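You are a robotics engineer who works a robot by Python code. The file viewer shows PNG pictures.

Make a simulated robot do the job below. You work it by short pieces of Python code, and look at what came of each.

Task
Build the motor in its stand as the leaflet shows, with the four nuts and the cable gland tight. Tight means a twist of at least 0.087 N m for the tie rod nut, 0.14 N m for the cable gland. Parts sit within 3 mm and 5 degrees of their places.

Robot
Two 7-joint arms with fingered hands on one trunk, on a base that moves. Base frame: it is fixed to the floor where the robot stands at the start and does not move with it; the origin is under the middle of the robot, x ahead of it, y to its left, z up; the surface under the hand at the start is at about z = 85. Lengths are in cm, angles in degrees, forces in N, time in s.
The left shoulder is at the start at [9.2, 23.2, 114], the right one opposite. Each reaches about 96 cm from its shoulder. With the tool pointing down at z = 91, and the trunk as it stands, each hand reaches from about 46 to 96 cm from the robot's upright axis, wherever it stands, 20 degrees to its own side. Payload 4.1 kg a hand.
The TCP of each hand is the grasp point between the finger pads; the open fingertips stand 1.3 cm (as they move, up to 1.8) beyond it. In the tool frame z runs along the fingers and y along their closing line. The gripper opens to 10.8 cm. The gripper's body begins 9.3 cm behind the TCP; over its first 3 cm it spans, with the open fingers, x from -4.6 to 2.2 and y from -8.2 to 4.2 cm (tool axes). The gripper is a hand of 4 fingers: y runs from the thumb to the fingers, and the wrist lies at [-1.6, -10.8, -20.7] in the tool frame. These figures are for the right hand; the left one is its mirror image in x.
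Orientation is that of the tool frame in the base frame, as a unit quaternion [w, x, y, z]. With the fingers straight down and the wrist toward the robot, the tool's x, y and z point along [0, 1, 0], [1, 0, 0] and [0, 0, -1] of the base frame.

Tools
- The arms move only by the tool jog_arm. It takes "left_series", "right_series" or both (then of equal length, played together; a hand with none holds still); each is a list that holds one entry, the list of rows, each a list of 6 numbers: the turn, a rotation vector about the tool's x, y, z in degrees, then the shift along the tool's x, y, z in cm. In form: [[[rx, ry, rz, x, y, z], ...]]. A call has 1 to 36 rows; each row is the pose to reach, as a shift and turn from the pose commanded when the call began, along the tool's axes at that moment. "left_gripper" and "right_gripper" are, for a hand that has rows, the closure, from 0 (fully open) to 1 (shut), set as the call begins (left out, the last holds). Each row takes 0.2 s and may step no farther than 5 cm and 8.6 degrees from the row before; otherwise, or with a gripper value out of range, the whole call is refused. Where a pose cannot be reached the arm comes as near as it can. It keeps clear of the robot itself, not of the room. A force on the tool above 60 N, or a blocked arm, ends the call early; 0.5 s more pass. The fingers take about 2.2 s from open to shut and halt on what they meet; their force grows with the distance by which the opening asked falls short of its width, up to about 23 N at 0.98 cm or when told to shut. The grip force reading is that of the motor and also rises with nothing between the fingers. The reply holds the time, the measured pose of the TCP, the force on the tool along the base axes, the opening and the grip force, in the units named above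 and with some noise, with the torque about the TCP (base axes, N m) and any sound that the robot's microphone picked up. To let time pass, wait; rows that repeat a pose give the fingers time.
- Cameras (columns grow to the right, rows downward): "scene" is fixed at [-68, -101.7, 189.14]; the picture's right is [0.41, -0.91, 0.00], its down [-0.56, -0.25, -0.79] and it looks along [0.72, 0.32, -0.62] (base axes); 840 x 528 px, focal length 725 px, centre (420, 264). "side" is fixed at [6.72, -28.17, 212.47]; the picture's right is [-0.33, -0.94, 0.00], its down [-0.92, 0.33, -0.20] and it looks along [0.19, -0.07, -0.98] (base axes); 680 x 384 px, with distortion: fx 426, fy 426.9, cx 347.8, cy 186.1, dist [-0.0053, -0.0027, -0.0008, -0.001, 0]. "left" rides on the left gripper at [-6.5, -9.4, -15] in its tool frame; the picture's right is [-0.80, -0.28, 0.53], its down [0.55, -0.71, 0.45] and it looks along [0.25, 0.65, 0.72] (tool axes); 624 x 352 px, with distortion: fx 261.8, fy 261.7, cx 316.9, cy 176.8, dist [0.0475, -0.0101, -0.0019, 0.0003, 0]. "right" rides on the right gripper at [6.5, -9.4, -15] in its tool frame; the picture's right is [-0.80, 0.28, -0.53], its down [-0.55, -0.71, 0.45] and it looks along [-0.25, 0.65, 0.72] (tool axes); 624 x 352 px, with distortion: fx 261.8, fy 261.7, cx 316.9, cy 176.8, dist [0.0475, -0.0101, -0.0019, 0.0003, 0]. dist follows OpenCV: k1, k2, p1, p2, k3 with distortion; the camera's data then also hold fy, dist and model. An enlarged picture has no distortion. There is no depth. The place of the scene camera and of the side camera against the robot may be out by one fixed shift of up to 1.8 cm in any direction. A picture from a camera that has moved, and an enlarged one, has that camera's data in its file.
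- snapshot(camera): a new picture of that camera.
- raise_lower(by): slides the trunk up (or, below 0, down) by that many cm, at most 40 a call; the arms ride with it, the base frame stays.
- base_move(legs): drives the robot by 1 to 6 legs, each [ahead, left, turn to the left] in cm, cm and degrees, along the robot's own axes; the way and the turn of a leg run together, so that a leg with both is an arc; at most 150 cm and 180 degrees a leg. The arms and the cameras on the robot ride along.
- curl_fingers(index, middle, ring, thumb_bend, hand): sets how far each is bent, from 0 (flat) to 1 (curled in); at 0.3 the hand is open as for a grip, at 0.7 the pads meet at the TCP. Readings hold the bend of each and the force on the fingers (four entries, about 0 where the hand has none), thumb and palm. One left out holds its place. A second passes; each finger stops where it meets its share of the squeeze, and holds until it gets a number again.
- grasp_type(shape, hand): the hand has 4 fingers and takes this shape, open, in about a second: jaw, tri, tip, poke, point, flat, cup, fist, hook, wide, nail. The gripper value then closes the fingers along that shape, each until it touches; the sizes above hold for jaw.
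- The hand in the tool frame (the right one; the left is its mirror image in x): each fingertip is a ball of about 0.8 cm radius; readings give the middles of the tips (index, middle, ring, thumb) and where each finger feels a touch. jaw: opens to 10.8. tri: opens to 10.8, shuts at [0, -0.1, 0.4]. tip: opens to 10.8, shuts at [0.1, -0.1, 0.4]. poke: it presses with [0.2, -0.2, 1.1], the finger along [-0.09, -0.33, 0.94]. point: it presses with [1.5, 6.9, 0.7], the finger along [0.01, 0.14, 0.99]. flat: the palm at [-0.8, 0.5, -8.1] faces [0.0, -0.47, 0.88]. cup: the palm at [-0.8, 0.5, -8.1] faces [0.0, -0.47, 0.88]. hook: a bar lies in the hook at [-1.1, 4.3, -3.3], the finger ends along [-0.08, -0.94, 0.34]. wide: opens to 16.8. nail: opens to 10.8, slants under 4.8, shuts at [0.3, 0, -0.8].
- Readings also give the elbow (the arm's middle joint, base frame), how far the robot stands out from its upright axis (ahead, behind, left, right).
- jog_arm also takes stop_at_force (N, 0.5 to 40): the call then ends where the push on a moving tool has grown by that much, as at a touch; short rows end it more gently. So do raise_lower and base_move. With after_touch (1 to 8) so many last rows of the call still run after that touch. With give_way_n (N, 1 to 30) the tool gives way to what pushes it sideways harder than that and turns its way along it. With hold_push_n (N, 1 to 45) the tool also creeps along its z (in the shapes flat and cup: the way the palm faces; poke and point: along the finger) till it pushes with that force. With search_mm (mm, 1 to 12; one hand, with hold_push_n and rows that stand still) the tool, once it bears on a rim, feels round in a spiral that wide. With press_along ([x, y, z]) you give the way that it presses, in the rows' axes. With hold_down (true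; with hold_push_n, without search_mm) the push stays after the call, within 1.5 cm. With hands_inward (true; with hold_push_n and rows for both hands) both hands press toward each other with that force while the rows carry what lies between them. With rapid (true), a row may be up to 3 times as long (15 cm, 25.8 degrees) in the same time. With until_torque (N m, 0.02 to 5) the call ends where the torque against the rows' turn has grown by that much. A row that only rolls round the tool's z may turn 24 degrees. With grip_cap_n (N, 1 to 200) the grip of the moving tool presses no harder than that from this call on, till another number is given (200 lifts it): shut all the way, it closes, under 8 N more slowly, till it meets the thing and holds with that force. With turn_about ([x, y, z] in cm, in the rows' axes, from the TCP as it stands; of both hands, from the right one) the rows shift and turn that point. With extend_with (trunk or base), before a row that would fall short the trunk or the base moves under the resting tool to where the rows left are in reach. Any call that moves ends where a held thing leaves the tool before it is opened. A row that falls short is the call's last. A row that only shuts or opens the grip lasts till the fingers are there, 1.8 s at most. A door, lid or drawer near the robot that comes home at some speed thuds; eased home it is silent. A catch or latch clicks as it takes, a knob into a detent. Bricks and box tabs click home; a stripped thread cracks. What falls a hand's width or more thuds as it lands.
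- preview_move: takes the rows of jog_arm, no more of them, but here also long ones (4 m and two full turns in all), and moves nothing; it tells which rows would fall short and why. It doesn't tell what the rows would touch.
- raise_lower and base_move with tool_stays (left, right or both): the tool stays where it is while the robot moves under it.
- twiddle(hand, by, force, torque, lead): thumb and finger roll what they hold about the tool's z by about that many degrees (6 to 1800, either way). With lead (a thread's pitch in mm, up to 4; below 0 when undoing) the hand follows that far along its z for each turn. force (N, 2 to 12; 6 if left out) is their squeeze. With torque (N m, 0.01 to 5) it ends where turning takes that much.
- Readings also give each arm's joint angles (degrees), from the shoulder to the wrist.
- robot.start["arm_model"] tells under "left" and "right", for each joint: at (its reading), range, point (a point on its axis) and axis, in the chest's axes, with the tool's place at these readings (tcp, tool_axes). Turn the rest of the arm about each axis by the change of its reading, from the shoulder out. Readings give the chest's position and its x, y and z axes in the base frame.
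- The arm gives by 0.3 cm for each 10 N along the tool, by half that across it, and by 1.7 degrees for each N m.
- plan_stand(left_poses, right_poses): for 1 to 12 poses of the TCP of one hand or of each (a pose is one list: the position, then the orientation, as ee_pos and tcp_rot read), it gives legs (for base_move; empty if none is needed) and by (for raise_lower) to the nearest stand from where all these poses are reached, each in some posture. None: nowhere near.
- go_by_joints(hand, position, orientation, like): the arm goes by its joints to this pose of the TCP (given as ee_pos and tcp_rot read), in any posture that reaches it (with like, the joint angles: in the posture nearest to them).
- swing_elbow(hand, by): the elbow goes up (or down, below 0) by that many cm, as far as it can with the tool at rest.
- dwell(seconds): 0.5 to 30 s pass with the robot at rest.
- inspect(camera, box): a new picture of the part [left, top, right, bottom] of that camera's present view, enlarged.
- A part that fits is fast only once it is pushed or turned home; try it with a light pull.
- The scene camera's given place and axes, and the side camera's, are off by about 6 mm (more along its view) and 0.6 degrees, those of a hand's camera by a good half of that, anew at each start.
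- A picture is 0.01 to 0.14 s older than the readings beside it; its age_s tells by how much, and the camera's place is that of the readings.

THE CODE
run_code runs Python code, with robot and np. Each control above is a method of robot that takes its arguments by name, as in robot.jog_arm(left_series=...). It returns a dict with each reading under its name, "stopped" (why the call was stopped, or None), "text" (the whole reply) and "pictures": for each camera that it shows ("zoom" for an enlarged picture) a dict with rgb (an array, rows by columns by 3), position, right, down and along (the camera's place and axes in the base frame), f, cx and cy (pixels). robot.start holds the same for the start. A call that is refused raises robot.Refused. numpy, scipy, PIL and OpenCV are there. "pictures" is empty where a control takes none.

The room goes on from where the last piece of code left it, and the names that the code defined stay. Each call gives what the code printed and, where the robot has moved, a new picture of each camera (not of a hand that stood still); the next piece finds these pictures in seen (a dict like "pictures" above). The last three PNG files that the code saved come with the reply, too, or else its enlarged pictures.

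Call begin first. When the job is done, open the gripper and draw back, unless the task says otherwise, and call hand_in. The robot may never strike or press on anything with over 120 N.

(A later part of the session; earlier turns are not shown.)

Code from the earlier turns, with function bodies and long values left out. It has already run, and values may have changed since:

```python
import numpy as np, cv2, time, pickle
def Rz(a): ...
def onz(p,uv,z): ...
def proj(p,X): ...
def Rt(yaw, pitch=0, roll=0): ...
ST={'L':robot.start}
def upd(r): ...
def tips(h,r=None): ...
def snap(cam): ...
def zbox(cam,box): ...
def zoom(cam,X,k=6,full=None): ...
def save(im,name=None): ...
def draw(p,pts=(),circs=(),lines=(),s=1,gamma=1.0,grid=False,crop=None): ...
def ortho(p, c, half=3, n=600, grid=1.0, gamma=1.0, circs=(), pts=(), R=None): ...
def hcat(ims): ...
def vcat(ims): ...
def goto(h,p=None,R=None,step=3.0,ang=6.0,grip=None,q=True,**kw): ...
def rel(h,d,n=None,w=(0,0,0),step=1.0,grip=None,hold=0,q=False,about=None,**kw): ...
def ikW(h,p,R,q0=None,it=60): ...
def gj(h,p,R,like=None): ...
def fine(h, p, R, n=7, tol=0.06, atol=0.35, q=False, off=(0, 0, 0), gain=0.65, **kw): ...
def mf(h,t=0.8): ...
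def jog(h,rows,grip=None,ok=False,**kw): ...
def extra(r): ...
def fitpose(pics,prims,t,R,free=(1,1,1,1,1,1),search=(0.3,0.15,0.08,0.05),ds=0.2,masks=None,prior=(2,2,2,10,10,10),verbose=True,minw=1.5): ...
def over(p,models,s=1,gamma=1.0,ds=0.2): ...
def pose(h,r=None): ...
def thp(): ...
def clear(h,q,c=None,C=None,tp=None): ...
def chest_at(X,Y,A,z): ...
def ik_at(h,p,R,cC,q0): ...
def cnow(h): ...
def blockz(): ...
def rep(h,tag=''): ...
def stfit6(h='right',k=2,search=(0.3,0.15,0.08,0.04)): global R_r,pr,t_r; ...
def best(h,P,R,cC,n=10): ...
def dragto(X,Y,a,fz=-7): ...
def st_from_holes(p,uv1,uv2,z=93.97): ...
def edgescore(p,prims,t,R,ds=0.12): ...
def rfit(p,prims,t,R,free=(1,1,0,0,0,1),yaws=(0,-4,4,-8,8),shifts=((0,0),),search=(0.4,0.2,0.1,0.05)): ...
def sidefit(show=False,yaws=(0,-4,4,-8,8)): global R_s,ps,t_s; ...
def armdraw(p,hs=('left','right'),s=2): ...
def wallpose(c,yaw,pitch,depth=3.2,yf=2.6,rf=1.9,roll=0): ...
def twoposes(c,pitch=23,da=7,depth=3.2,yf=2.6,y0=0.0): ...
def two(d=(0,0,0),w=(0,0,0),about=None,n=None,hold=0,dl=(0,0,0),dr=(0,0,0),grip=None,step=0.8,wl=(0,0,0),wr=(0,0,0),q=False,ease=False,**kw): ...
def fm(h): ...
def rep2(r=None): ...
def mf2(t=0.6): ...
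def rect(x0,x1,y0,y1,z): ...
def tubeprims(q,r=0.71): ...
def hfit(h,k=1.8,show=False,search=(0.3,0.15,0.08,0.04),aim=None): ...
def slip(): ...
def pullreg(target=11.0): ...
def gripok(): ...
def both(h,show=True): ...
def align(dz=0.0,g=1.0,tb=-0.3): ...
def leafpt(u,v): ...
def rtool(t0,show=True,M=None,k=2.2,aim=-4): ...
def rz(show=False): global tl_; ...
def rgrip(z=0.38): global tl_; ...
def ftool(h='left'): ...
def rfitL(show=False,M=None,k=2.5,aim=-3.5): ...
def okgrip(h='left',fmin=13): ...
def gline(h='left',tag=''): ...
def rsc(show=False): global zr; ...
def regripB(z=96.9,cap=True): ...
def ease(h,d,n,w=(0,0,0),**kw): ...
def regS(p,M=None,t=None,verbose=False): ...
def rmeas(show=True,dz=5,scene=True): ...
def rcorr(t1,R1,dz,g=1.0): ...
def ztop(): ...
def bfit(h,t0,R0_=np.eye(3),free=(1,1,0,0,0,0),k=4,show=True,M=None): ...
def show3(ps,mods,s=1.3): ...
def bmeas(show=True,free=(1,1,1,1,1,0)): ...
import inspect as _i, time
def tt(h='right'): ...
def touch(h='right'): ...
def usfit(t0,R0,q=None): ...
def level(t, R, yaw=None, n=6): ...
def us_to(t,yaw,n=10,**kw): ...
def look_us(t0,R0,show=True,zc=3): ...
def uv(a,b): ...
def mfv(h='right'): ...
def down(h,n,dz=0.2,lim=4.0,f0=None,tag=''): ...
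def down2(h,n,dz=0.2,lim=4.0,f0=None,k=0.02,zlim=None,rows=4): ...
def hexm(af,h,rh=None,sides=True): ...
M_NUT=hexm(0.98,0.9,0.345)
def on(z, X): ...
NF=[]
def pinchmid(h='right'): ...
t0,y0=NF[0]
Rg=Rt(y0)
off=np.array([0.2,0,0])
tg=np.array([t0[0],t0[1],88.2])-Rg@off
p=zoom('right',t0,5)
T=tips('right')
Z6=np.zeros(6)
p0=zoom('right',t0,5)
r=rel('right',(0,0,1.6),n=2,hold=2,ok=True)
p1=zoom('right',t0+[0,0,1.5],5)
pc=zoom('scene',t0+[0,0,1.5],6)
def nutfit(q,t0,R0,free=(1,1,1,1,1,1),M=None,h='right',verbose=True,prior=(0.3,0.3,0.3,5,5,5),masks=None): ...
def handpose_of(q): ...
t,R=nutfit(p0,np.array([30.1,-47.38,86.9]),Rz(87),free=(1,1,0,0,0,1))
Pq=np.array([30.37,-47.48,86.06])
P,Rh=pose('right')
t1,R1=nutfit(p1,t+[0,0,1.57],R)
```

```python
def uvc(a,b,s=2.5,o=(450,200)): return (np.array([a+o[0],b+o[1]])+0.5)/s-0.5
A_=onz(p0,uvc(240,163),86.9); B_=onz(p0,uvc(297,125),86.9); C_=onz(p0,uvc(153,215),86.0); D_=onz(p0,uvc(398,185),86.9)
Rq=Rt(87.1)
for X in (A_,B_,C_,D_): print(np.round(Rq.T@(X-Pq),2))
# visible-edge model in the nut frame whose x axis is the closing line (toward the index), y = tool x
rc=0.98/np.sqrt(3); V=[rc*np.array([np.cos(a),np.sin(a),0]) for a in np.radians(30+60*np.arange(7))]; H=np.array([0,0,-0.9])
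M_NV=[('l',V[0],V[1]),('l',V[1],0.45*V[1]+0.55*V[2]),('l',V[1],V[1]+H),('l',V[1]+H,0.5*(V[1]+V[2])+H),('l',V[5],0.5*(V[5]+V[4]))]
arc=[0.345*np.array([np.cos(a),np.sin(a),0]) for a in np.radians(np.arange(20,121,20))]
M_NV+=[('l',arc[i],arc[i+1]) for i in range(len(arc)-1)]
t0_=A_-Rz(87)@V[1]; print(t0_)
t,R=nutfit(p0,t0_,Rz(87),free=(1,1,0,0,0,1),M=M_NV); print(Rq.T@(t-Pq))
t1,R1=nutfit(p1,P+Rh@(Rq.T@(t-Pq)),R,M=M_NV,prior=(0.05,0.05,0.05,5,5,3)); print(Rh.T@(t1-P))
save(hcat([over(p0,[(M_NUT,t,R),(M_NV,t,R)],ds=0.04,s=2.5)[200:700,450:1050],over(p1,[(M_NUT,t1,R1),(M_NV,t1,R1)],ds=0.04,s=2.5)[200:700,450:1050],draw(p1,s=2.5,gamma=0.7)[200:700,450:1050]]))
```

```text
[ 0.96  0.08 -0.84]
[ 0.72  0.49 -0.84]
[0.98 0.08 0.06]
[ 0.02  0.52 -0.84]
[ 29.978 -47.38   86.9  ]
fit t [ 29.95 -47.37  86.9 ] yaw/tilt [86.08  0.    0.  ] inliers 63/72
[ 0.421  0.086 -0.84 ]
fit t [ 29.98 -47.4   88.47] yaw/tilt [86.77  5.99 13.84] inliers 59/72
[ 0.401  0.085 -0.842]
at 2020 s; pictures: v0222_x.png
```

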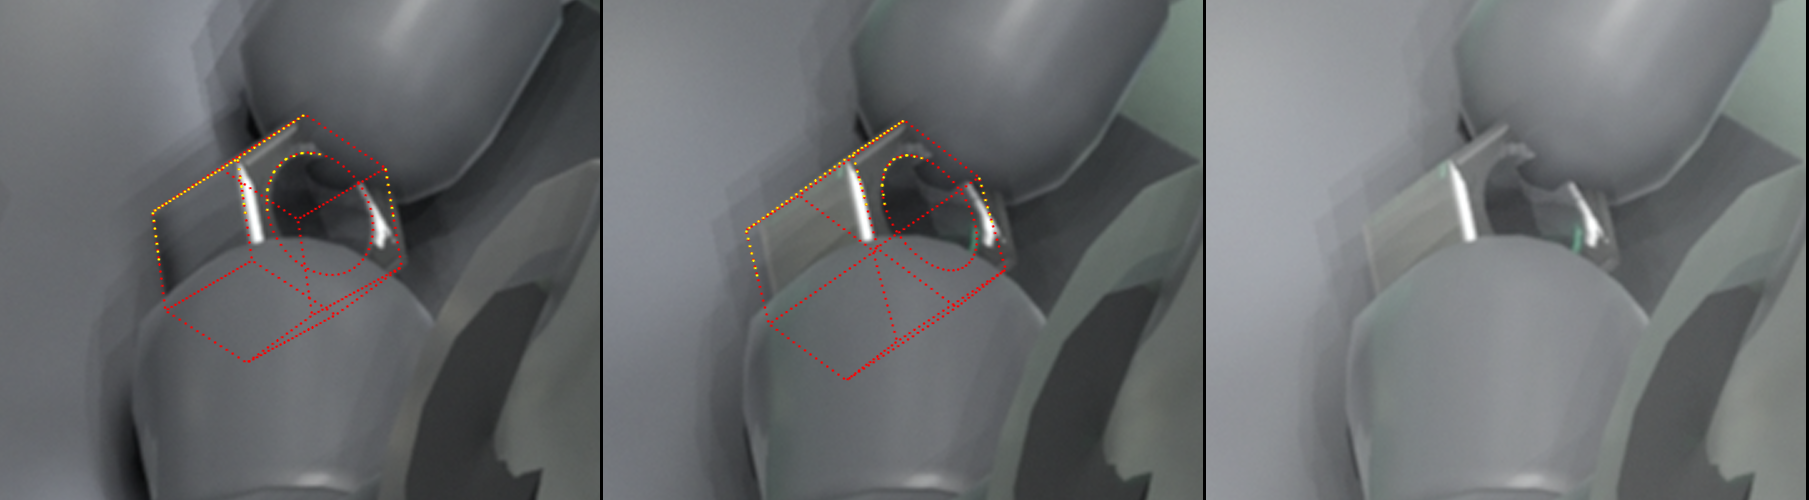

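```python
OFFN=np.array([0.41,0.08,-0.84])
rel('right',(0,0,10),step=2,ok=True)
goto('right',np.array([31,-38,112.]),Rt(70),step=3,ok=True)
goto('right',np.array([36,-20,112.]),Rt(40),step=3,ok=True)
goto('left',np.array([37,7,108.]),Rt(-62,22),step=2)
goto('right',np.array([33,-12,110.]),Rt(25),step=3,ok=True); rep('right')
P,Rh=pose('right'); tn=P+Rh@OFFN
pl=snap('left'); print(proj(pl,tn),pl['position'])
zl=zoom('left',tn,6); zr=zoom('right',tn,5); zs=zoom('scene',tn,6)
Rn=Rz(25)
save(vcat([hcat([draw(zl,s=1.5),over(zl,[(M_NUT,tn,Rn)],ds=0.05,s=1.5)]),hcat([draw(zr,s=1.5),draw(zs)])]))
```

```text
R p [ 30.39 -47.56  96.51] ypr [87.  -0.2 -0. ] F [-0.5 -0.5  1.5] T [ 0.01 -0.02 -0.01] w 0.0 g 5.1 stop: stopped in row 5 (right hand): the held thing left the tool; the commanded pose is now the measured one
    heard: thud | stopped in row 5 (right hand): the held thing left the tool; the commanded pose is now the measured one
 R [ 32.95 -11.8  110.  ] [24.6  0.2 -0.3] F [0.2 0.2 0.6] T [-0.04 -0.    0.  ] ff [0.0, 0.1, 0.0, 0.0, 0.0, 0.0] w 0.0 t 2029.0 
[390.058  54.486] [ 24.337  17.28  118.475]
at 2029 s; pictures: scene, right, left, side, v0223_x.png
```

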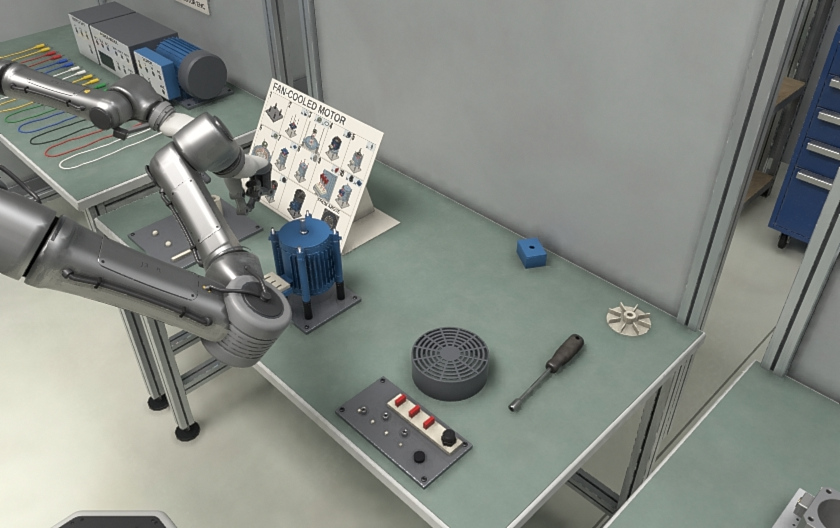

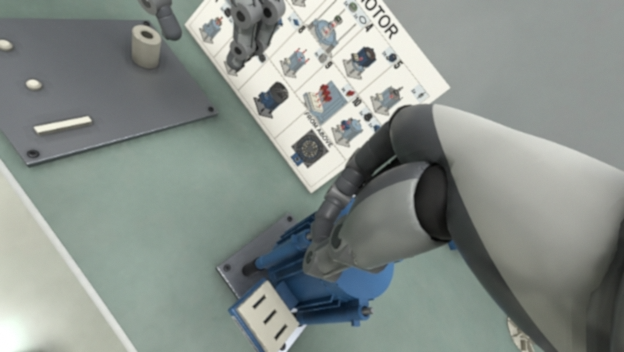

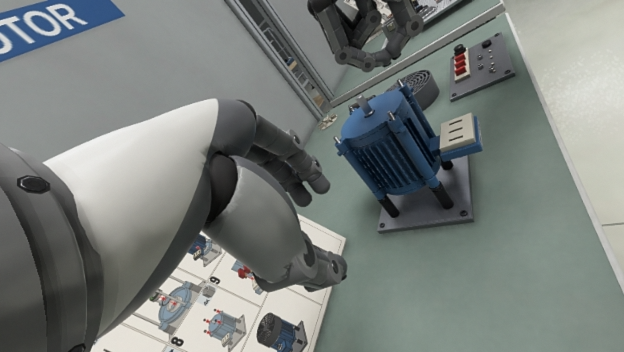

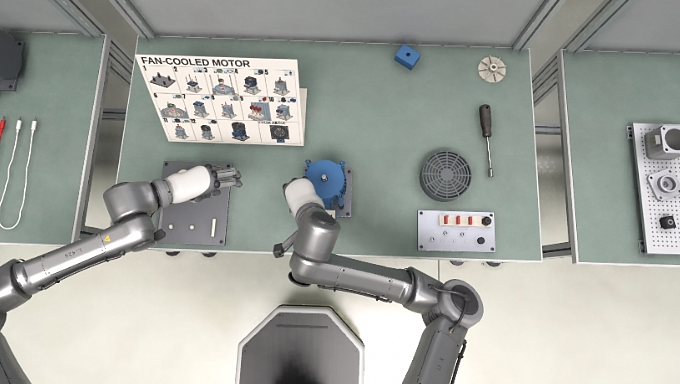

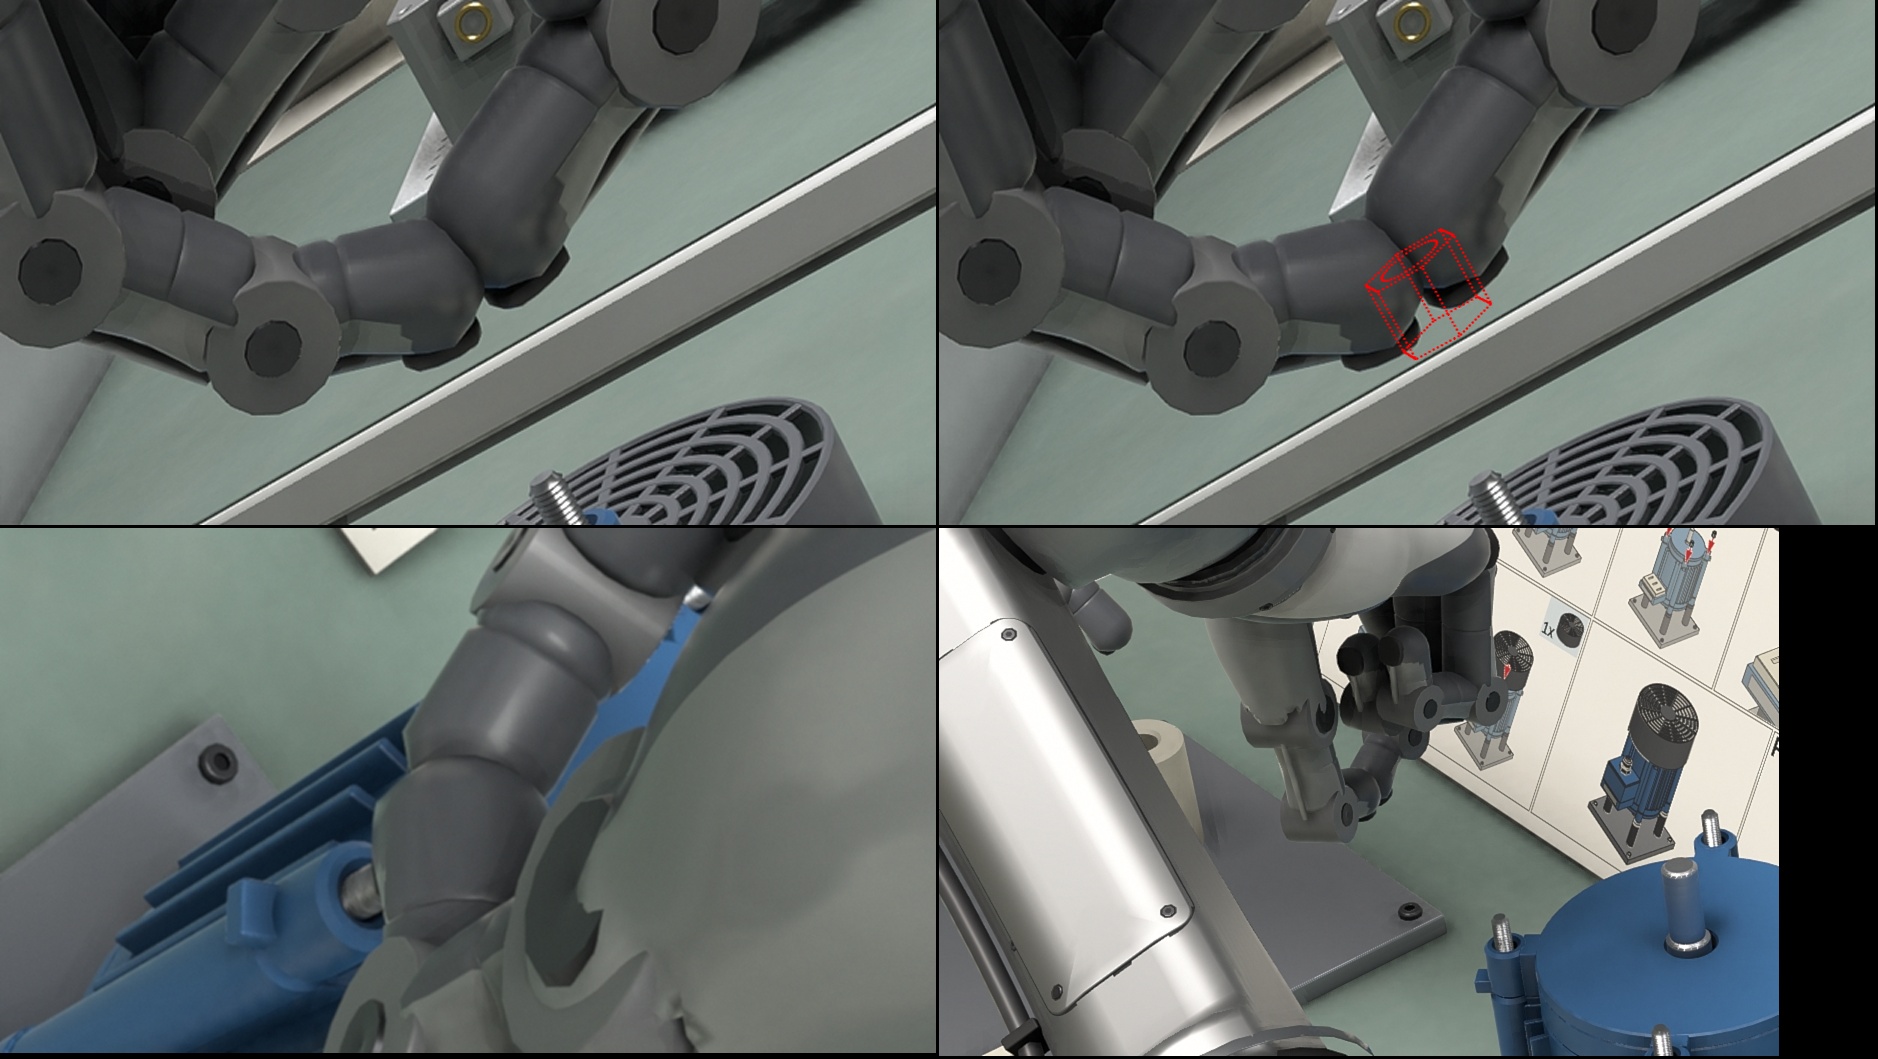

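```python
pc=zoom('scene',np.array([30,-51,86.5]),6); ps=zoom('side',np.array([30,-53,86.5]),6)
save(hcat([draw(pc),draw(ps,s=1.4)]))
```

```text
at 2029 s; pictures: v0224_x.png
```

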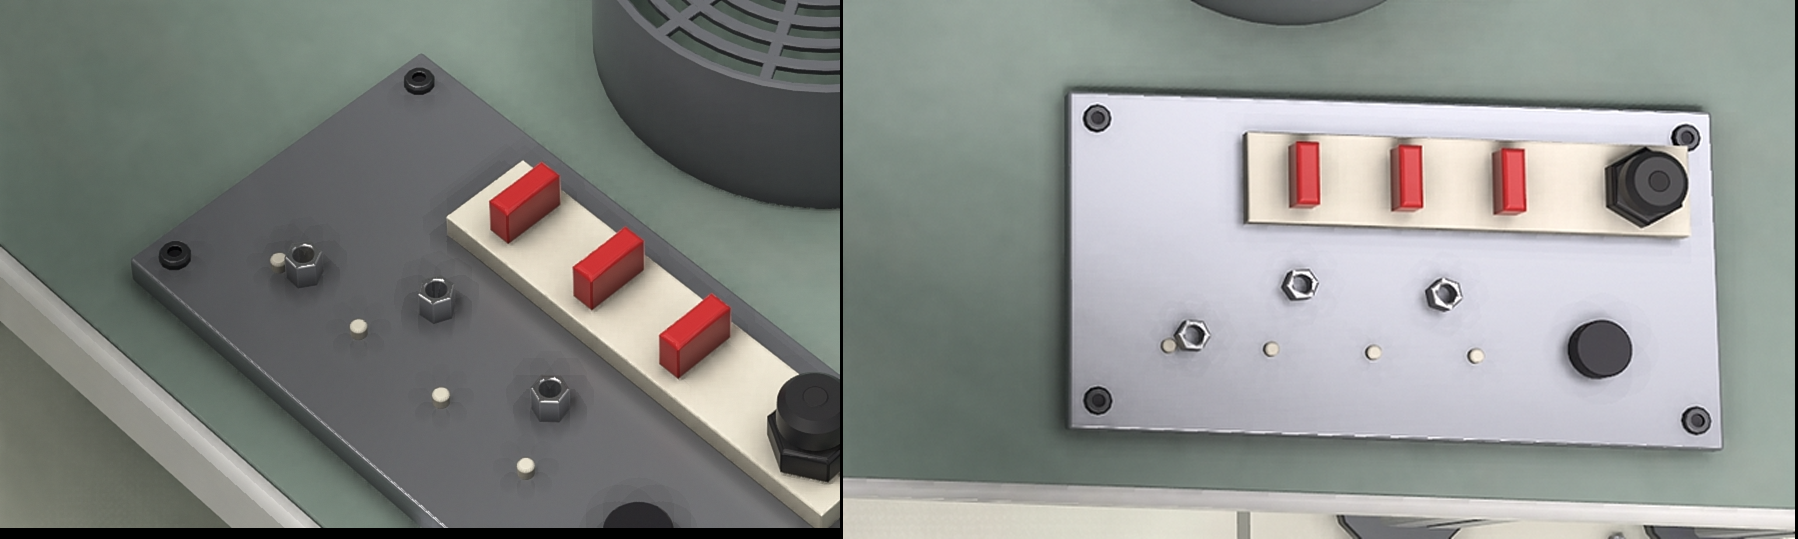

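```python
a=zbox('side',[400,230,540,309]); b=zbox('side',[330,240,580,381]); c=zbox('scene',[180,340,480,528]); d=zbox('side',[300,30,560,270])
save(vcat([hcat([draw(a,s=1.4),draw(b,s=1.4)]),hcat([draw(c,s=1.1),draw(d,s=1.4)])]))
```

```text
at 2029 s; pictures: v0225_x.png
```

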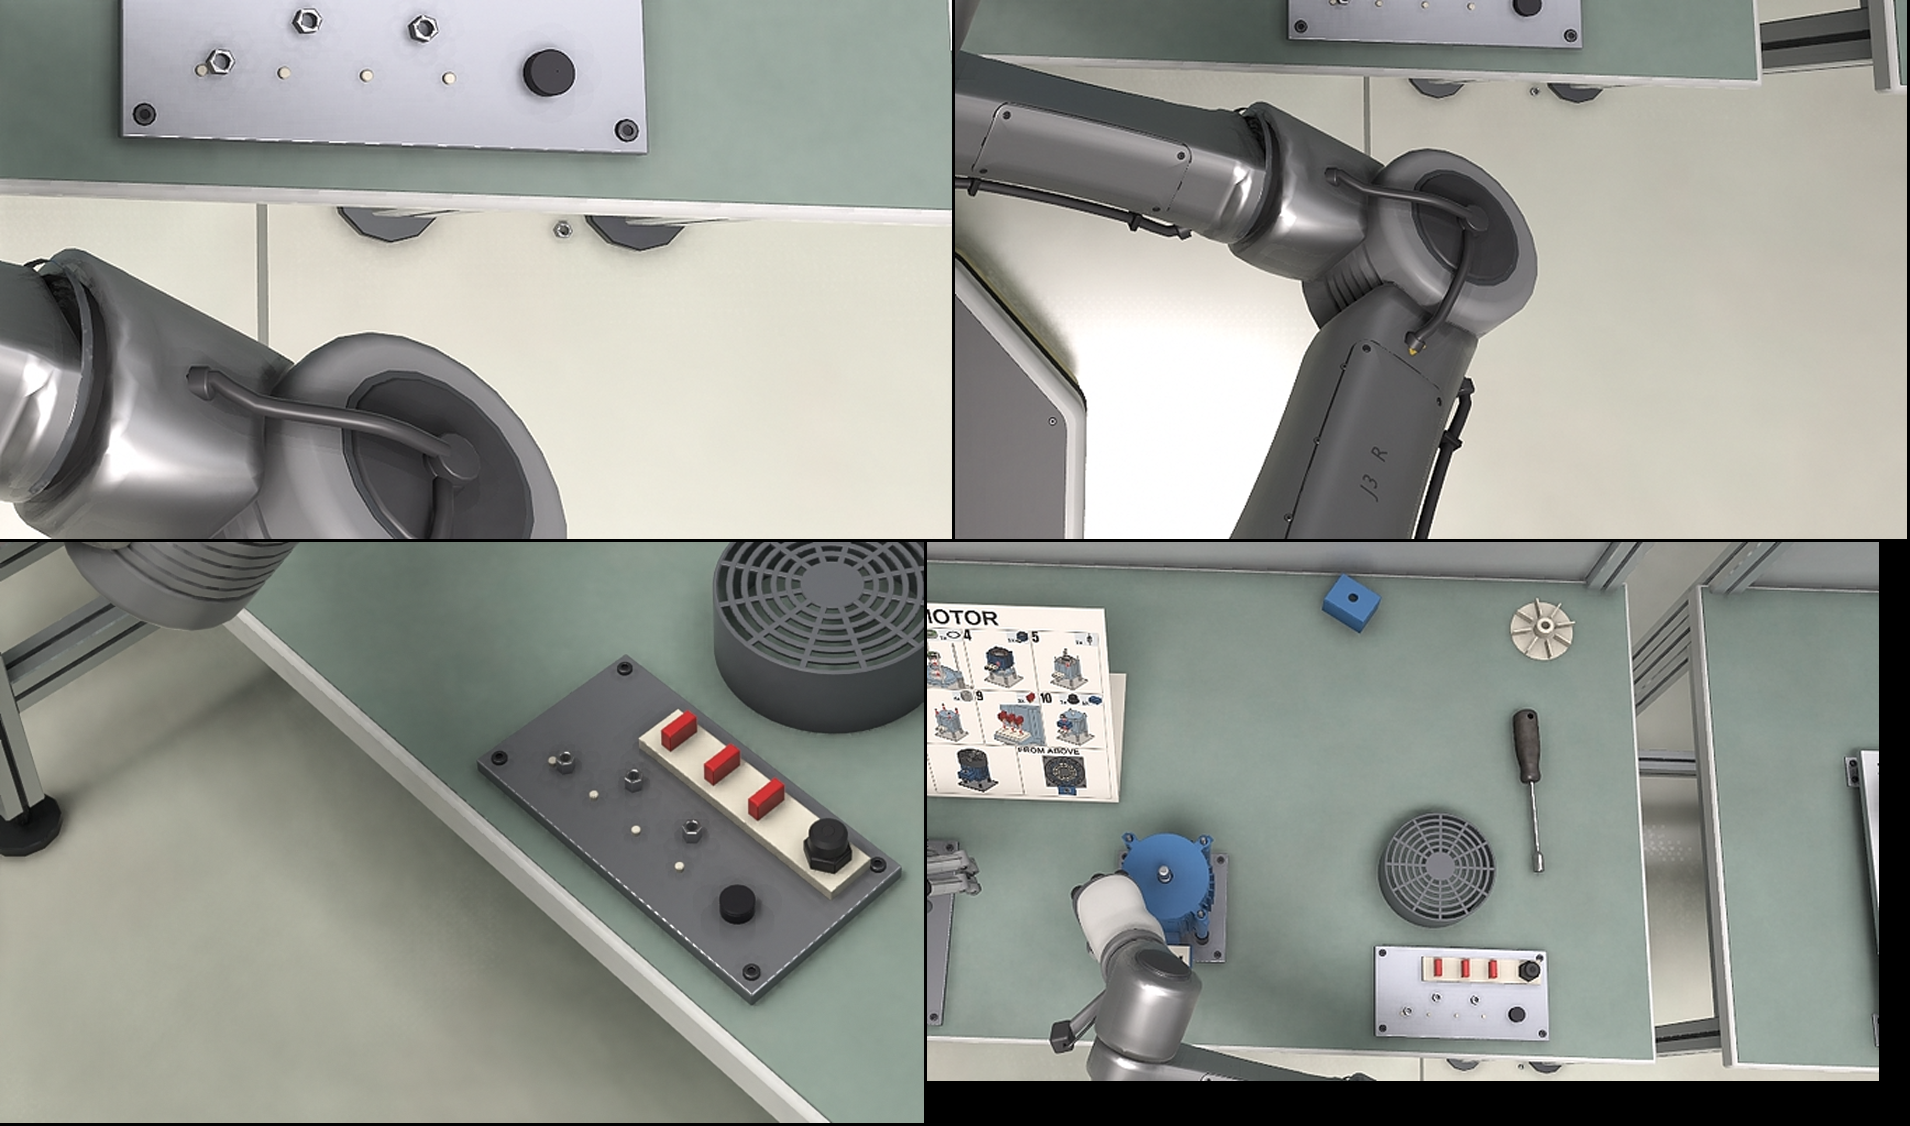

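```python
uvn=(np.array([563,230])+.5)/1.4-.5
FN=onz(a,uvn,0.9); print('nut',FN)
for name,q in (('footL left',(338,210)),('footL near',(390,241)),('footL right',(432,215)),('footR left',(587,218)),('footR near',(640,249)),('footR right',(683,225))):
    print(name,onz(a,(np.array(q)+.5)/1.4-.5,1.0))
r=ST['L']; print(r['trunk travel left (down, up)'],r['chest position'],r['stands out'],r['robot x, y, heading'])
z=zoom('side',FN,6); zs=snap('scene'); print(proj(zs,FN))
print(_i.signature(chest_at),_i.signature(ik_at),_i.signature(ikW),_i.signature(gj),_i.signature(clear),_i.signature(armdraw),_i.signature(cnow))
for j in robot.start['arm_model']['right']['joints'] if 'joints' in robot.start['arm_model']['right'] else robot.start['arm_model']['right'].items(): print(j)
save(hcat([draw(z,s=1.4),ortho(z,FN,10,540)]))
```

```text
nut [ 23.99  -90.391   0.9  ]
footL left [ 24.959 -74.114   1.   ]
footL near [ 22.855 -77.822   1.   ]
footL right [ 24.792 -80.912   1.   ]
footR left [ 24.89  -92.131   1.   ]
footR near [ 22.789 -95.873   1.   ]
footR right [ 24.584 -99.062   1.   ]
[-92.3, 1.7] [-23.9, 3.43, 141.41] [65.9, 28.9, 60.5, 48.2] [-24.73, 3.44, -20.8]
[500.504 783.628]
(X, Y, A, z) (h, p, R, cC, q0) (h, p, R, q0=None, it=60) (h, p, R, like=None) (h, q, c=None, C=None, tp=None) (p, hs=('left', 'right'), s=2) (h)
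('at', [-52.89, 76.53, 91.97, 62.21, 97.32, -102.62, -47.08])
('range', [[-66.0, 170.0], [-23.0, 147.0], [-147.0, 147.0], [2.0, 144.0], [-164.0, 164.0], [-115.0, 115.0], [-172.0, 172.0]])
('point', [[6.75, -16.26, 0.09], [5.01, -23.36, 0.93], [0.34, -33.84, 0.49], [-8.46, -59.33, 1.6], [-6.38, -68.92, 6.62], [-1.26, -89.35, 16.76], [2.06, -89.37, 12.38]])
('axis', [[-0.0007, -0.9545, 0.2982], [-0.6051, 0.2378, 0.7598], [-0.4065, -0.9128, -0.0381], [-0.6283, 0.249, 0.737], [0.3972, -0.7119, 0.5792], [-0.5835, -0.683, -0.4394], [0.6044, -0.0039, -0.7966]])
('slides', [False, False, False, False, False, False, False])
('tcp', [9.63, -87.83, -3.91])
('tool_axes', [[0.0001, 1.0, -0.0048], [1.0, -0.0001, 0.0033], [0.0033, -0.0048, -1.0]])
at 2029 s; pictures: v0226_x.png
```

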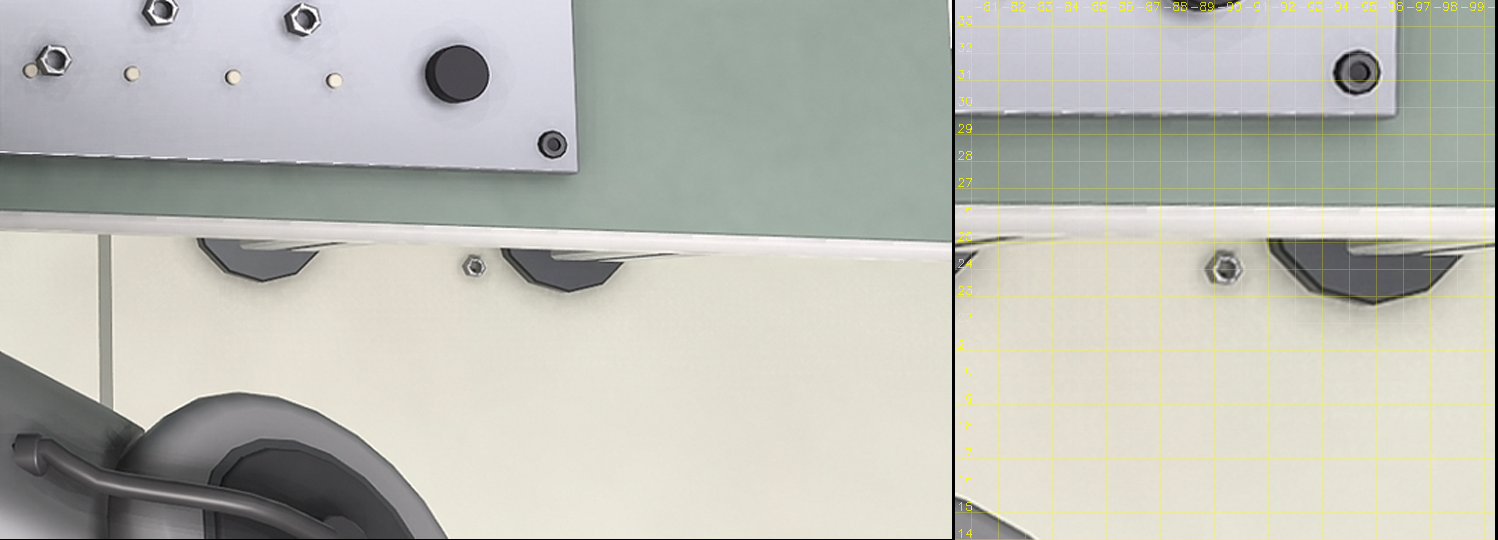

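```python
goto('right',np.array([33,-34,110.]),Rt(70),step=3)
goto('right',np.array([36,-36,88.]),Rt(87),step=3)
res={}
for shape,g in (('nail',0.88),('tip',0.9),('tri',0.88)):
    upd(robot.grasp_type(shape=shape,hand='right')); r=jog('right',[Z6]*2,grip=g,grip_cap_n=5); tt()
    P,Rh=pose('right'); rel('right',(0,0,86.9-P[2] if shape!='nail' else 85.7-P[2]),step=0.8,q=True)
    for f in (3,7):
        r=jog('right',[Z6]*8,hold_push_n=f); P,Rh=pose('right'); T=tips('right')
        tc=[None if t is None else round((P+Rh@np.array(t))[2],2) for t in (touch() or [])]
        print(shape,f,'tcp z',round(P[2],2),'ball z',np.round(T[[0,1,3],2],2),'touch z',tc,touch(),r['right_finger forces'],r['right_gripper_width'])
    P,Rh=pose('right'); rel('right',(0,0,88.2-P[2]),step=0.8,q=True)
```

```text
R p [ 32.99 -34.49 110.06] ypr [70.3  0.4  0.2] F [-0.1 -0.9 -0.1] T [ 0.04  0.01 -0.01] w 0.0 g 5.2 stop: None
    
nail 1.36 [[0.15, 1.45, -0.86], [-0.96, -0.42, -5.1], [-2.76, -0.71, -5.99], [0.06, -1.45, -0.94]] [0.72, 0.93, 0.95, 0.3]
nail 3 tcp z 84.93 ball z [85.73 90.03 85.88] touch z [np.float64(84.85), None, None, None] [[0.6, 1.05, 0.07], None, None, None] [2.1, 0.0, 0.1, 0.0, 0.0, 0.0] 1.42
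nail 7 tcp z 84.95 ball z [85.75 90.05 85.9 ] touch z [np.float64(84.83), None, None, None] [[0.6, 1.06, 0.12], None, None, None] [7.7, 0.0, 0.0, 0.0, 0.0, 0.0] 1.33
tip 1.13 [[0.02, 1.22, 0.42], [-0.96, -0.42, -5.1], [-2.76, -0.71, -5.99], [0.03, -1.36, 0.3]] [0.66, 0.93, 0.95, 0.66]
tip 3 tcp z 86.29 ball z [85.93 91.39 86.  ] touch z [np.float64(84.97), None, None, None] [[0.44, 1.35, 1.31], None, None, None] [3.6, 0.1, 0.0, 0.0, 0.0, 0.1] 1.1
tip 7 tcp z 86.28 ball z [85.92 91.38 85.99] touch z [np.float64(84.94), None, None, np.float64(84.99)] [[0.38, 1.36, 1.33], None, None, [0.45, -1.74, 1.3]] [6.0, 0.1, 0.0, 0.0, 0.4, 0.1] 1.22
tri 1.33 [[0.83, 1.37, 0.4], [-0.87, 1.46, 0.34], [-2.76, -0.71, -5.99], [-0.03, -1.57, 0.37]] [0.65, 0.66, 0.95, 0.65]
tri 3 tcp z 86.33 ball z [85.97 85.97 86.03] touch z [np.float64(85.0), None, None, np.float64(85.05)] [[0.45, 1.45, 1.32], None, None, [0.38, -1.99, 1.3]] [1.3, 0.0, 0.1, 0.0, 3.7, 0.1] 1.29
tri 7 tcp z 86.32 ball z [85.95 85.96 86.03] touch z [np.float64(85.05), None, None, np.float64(85.09)] [[0.52, 1.52, 1.26], None, None, [0.41, -1.92, 1.25]] [3.9, 0.1, 0.0, 0.0, 3.6, 0.0] 1.26
at 2061 s; pictures: scene, right, side
```

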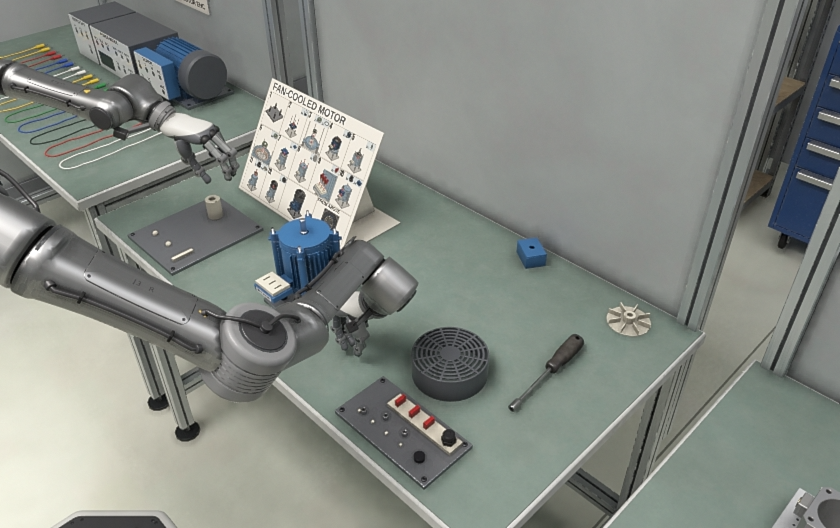

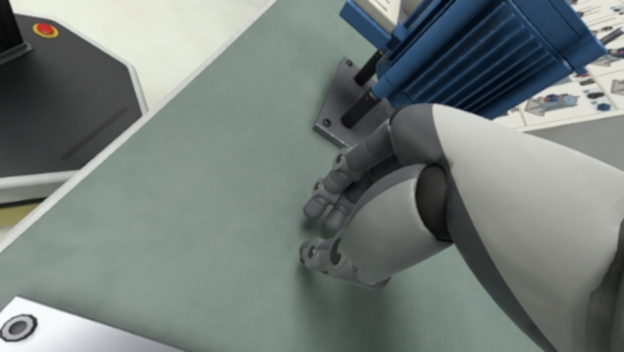

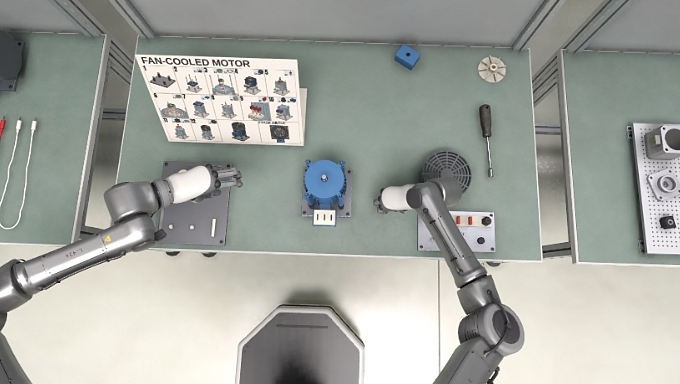

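```python
upd(robot.grasp_type(shape='nail',hand='right')); r=jog('right',[Z6]*2,grip=0.96,grip_cap_n=5); tt()
print(Rt(0,10)[:,1])
rel('right',(0,0,3),step=1.5,q=True)
goto('right',np.array([30.6,-47.2,89.]),Rt(90,0),step=2)
for pt in (0,7,12):
    goto('right',np.array([30.6,-47.2,86.5]),Rt(90,pt),step=0.8)
    r=jog('right',[Z6]*8,hold_push_n=4); P,Rh=pose('right'); T=tips('right')
    tc=[None if t is None else np.round(P+Rh@np.array(t),2) for t in (touch() or [])]
    print(pt,'tcp',np.round(P,2),'ball z',np.round(T[[0,3],2],2),'touch',tc,touch(),r['right_finger forces'],r['right_gripper_width'],r['right_fingertips'][0],r['right_fingertips'][3])
rel('right',(0,0,3),step=1,q=True)
```

```text
nail 0.63 [[0.28, 0.77, -0.87], [-0.88, -0.41, -5.3], [-2.76, -0.74, -6.12], [0.2, -1.11, -1.01]] [0.74, 0.94, 0.96, 0.31]
[0.985 0.    0.174]
0 tcp [ 30.51 -47.33  86.07] ball z [86.89 86.96] touch [array([ 29.81, -46.75,  86.01]), None, None, None] [[0.7, 0.58, 0.06], None, None, None] [5.1, 0.0, 0.1, 0.0, 0.1, 0.0] 0.44 [0.31, 0.93, -0.82] [0.23, -1.02, -0.89]
7 tcp [ 30.54 -47.08  86.06] ball z [86.86 86.83] touch [None, None, None, array([ 30.01, -48.49,  86.  ])] [None, None, None, [0.53, -1.4, -0.11]] [0.1, 0.1, 0.0, 0.0, 4.1, 0.0] 0.54 [0.29, 1.01, -0.68] [0.24, -1.18, -0.92]
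12 tcp [ 30.63 -47.23  86.08] ball z [86.95 86.79] touch [None, None, None, array([ 30.01, -48.72,  85.83])] [None, None, None, [0.61, -1.51, -0.06]] [0.0, 0.0, 0.0, 0.0, 4.7, 0.0] 0.5 [0.29, 1.01, -0.68] [0.17, -1.04, -0.95]
at 2076 s; pictures: scene, right, side
```

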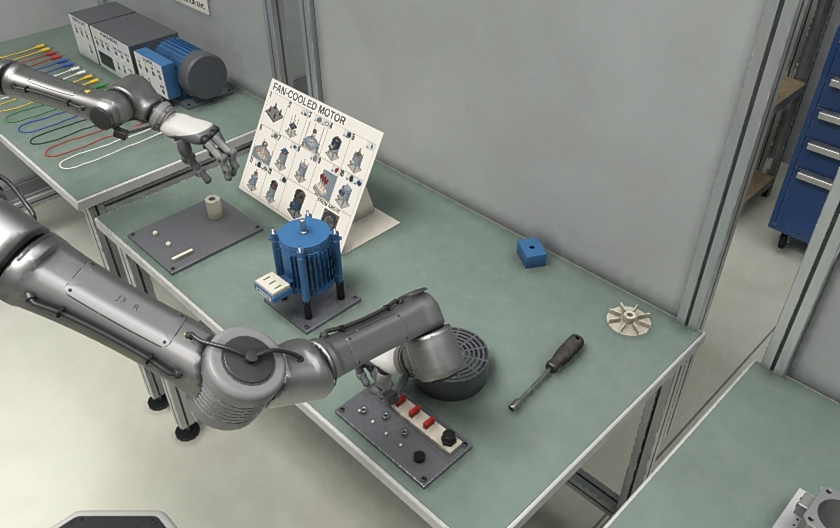

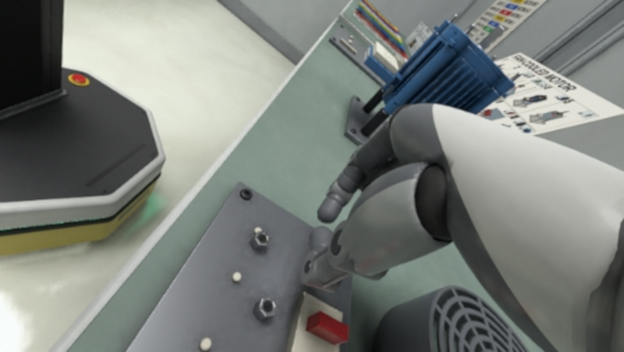

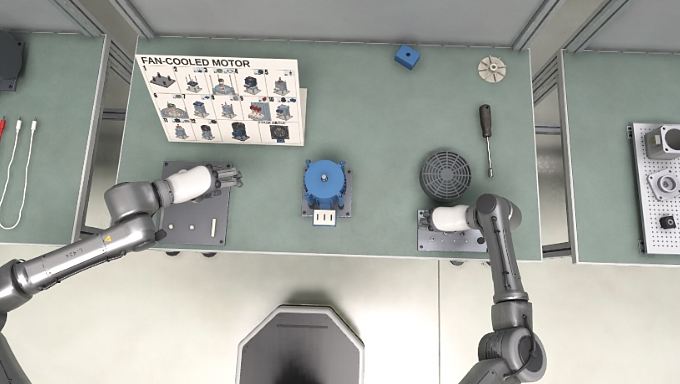

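```python
PIT=3.5; OFFP=np.array([0.25,0.03,0.0])
def avgpose(h='right',n=4):
    Ps=[]
    for i in range(n):
        upd(robot.dwell(seconds=0.5)); Ps.append(pose(h)[0])
    return np.mean(Ps,0),pose(h)[1]
def tool_of(q,X):
    # point in the tool frame of the hand that took picture q
    Pq,Rq=q['hand']; return Rq.T@(np.array(X)-Pq)
print(type(p0['hand']),p0['hand'])
t0,y0=NF[3]; Rg=Rt(y0,PIT)
r=jog('right',[Z6]*2,grip=0.82)
tg=np.array([t0[0],t0[1],86.7])-Rg@OFFP; tg[2]=86.7
goto('right',tg+[0,0,3.0],Rg,step=2); goto('right',tg+[0,0,1.2],Rg,step=0.8); fine('right',tg+[0,0,1.2],Rg,q=True)
p=zoom('right',t0,5); t,R=nutfit(p,t0,Rz(y0),free=(1,1,0,0,0,1))
tg=np.array([t[0],t[1],86.7])-Rg@OFFP; tg[2]=86.7
goto('right',tg-[0,0,0.3],Rg,step=0.6)
r=jog('right',[Z6]*6,hold_push_n=3); P,Rh=pose('right'); print(P,touch(),r['right_finger forces']); zt=P[2]
tg[2]=zt+0.55; goto('right',tg,Rg,step=0.4); fine('right',tg,Rg,q=True,tol=0.04); P,Rh=avgpose(); print(P,tg)
p=zoom('right',t0,5); zs=zoom('scene',t0,6)
save(hcat([over(p,[(M_NUT,t,R)],ds=0.05,s=1.5),draw(zs)]))
```

```text
<class 'tuple'> (array([ 30.308, -47.461,  86.08 ]), array([[-0.999,  0.051, -0.002],
       [ 0.051,  0.999,  0.001],
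       [ 0.002,  0.   , -1.   ]]))
fit t [ 29.23 -57.41  86.88] yaw/tilt [102.76   0.     0.  ] inliers 246/354
[ 29.693 -57.541  86.05 ] [None, None, None, [0.67, -1.31, -0.09]] [0.1, 0.1, 0.0, 0.0, 2.8, 0.0]
[ 29.44  -57.397  86.6  ] [ 29.479 -57.4    86.6  ]
at 2093 s; pictures: scene, right, side, v0227_x.png
```

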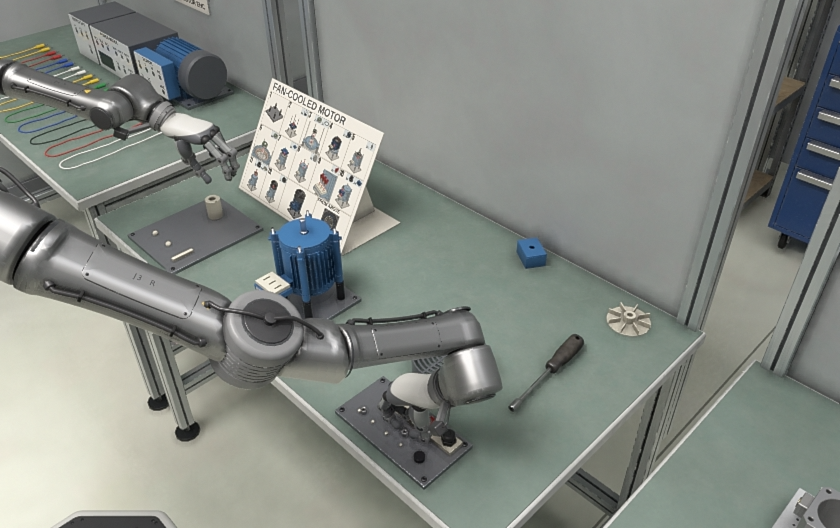

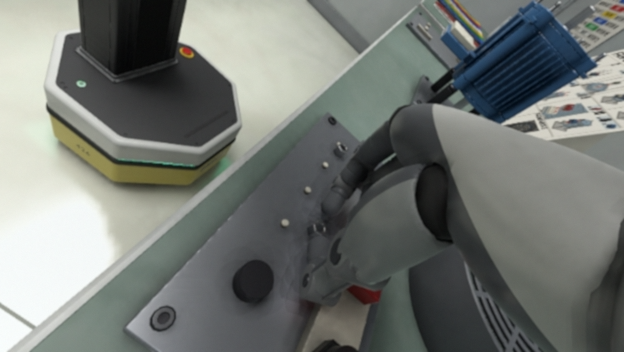

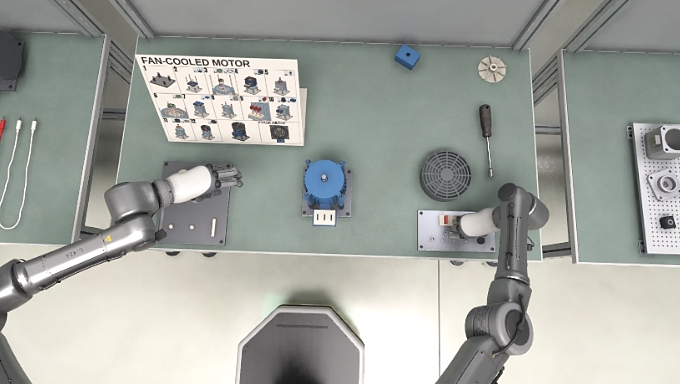

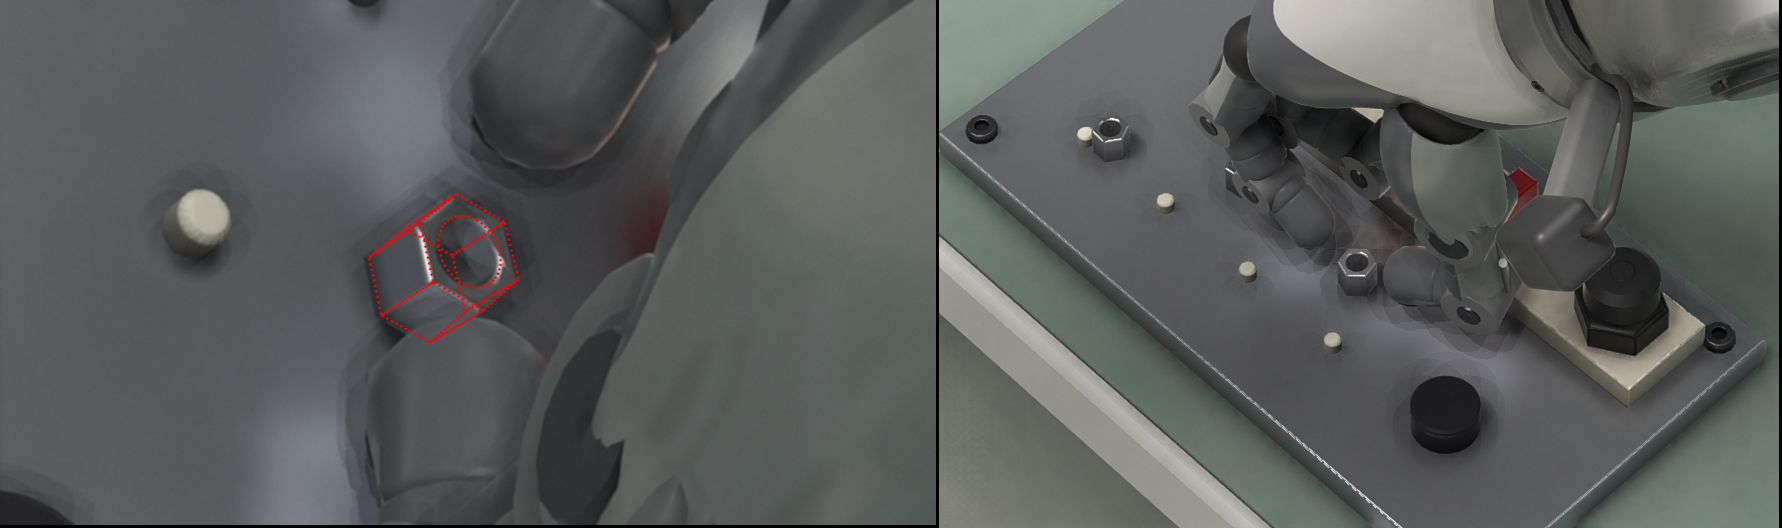

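```python
def nutbox(h='right'):
    P,Rh=pose(h); return zoom(h,P+Rh@np.array([0.25,0,0.1]),6)
def crop(q,s=2,g=0.7,w=130,hh=110):
    im=draw(q,s=s,gamma=g); H_,W_=im.shape[:2]; return im[H_//2-hh*s:H_//2+hh*s,W_//2-w*s:W_//2+w*s].copy()
FIXB=None
def fixcrop():
    return zbox('right',[268,203,372,261.5])
r=jog('right',[Z6]*10,grip=1.0,grip_cap_n=4,ok=True); gline('right'); print(touch(),r['right_gripper_width'],pose('right')[0])
ims=[crop(fixcrop())]
r=rel('right',(0,0,0.4),n=4,hold=2,ok=True); gline('right'); print(r['right_gripper_width'])
ims.append(crop(fixcrop()))
for i in range(2):
    mf('right',5); gline('right'); print(touch(),ST['L']['right_gripper_width']); ims.append(crop(fixcrop()))
zs=zoom('scene',t0,6)
save(vcat([hcat(ims[:3]),hcat([ims[3],crop(zs)])]))
```

```text
Ftool [ 0.3 -0.1 -2.3] [6.4, 0.0, 0.0, 0.0, 5.5, 0.0] [[0.32, 0.75, -0.65], [-0.87, -0.31, -5.96], [0.2, -1.09, -0.79]] g 4.5 
[[0.27, 0.44, -0.07], None, None, [0.05, -0.6, -0.07]] 0.1 [ 29.536 -57.355  86.81 ]
R p [ 29.43 -57.45  86.91] ypr [100.1   3.5  -0. ] F [-0.4 -0.6 -0.2] T [0.01 0.01 0.03] w 0.12 g 4.3 stop: None
    right_touch: [[0.22, 0.42, -0.04], -, -, [-0.01, -0.66, -0.07]]
 Ftool [ 0.1 -0.   0.1] [3.8, 0.1, 0.1, 0.1, 3.9, 0.0] [[0.32, 0.75, -0.65], [-0.87, -0.31, -5.96], [0.23, -1.11, -0.89]] g 4.3 
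0.12
 Ftool [-0.2  0.1 -0.4] [4.8, 0.0, 0.0, 0.1, 4.3, 0.0] [[0.36, 0.83, -0.68], [-0.87, -0.31, -5.96], [0.23, -1.11, -0.89]] g 4.0 
[[0.1, 0.47, 0.07], None, None, [0.06, -0.45, -0.01]] 0.0
 Ftool [-0.  -0.1 -0.3] [4.8, 0.1, 0.0, 0.1, 4.3, 0.0] [[0.36, 0.83, -0.68], [-0.87, -0.31, -5.96], [0.23, -1.11, -0.89]] g 3.8 
[[0.01, 0.51, 0.16], None, None, [-0.01, -0.54, -0.09]] 0.0
at 2107 s; pictures: scene, right, side, v0228_x.png
```

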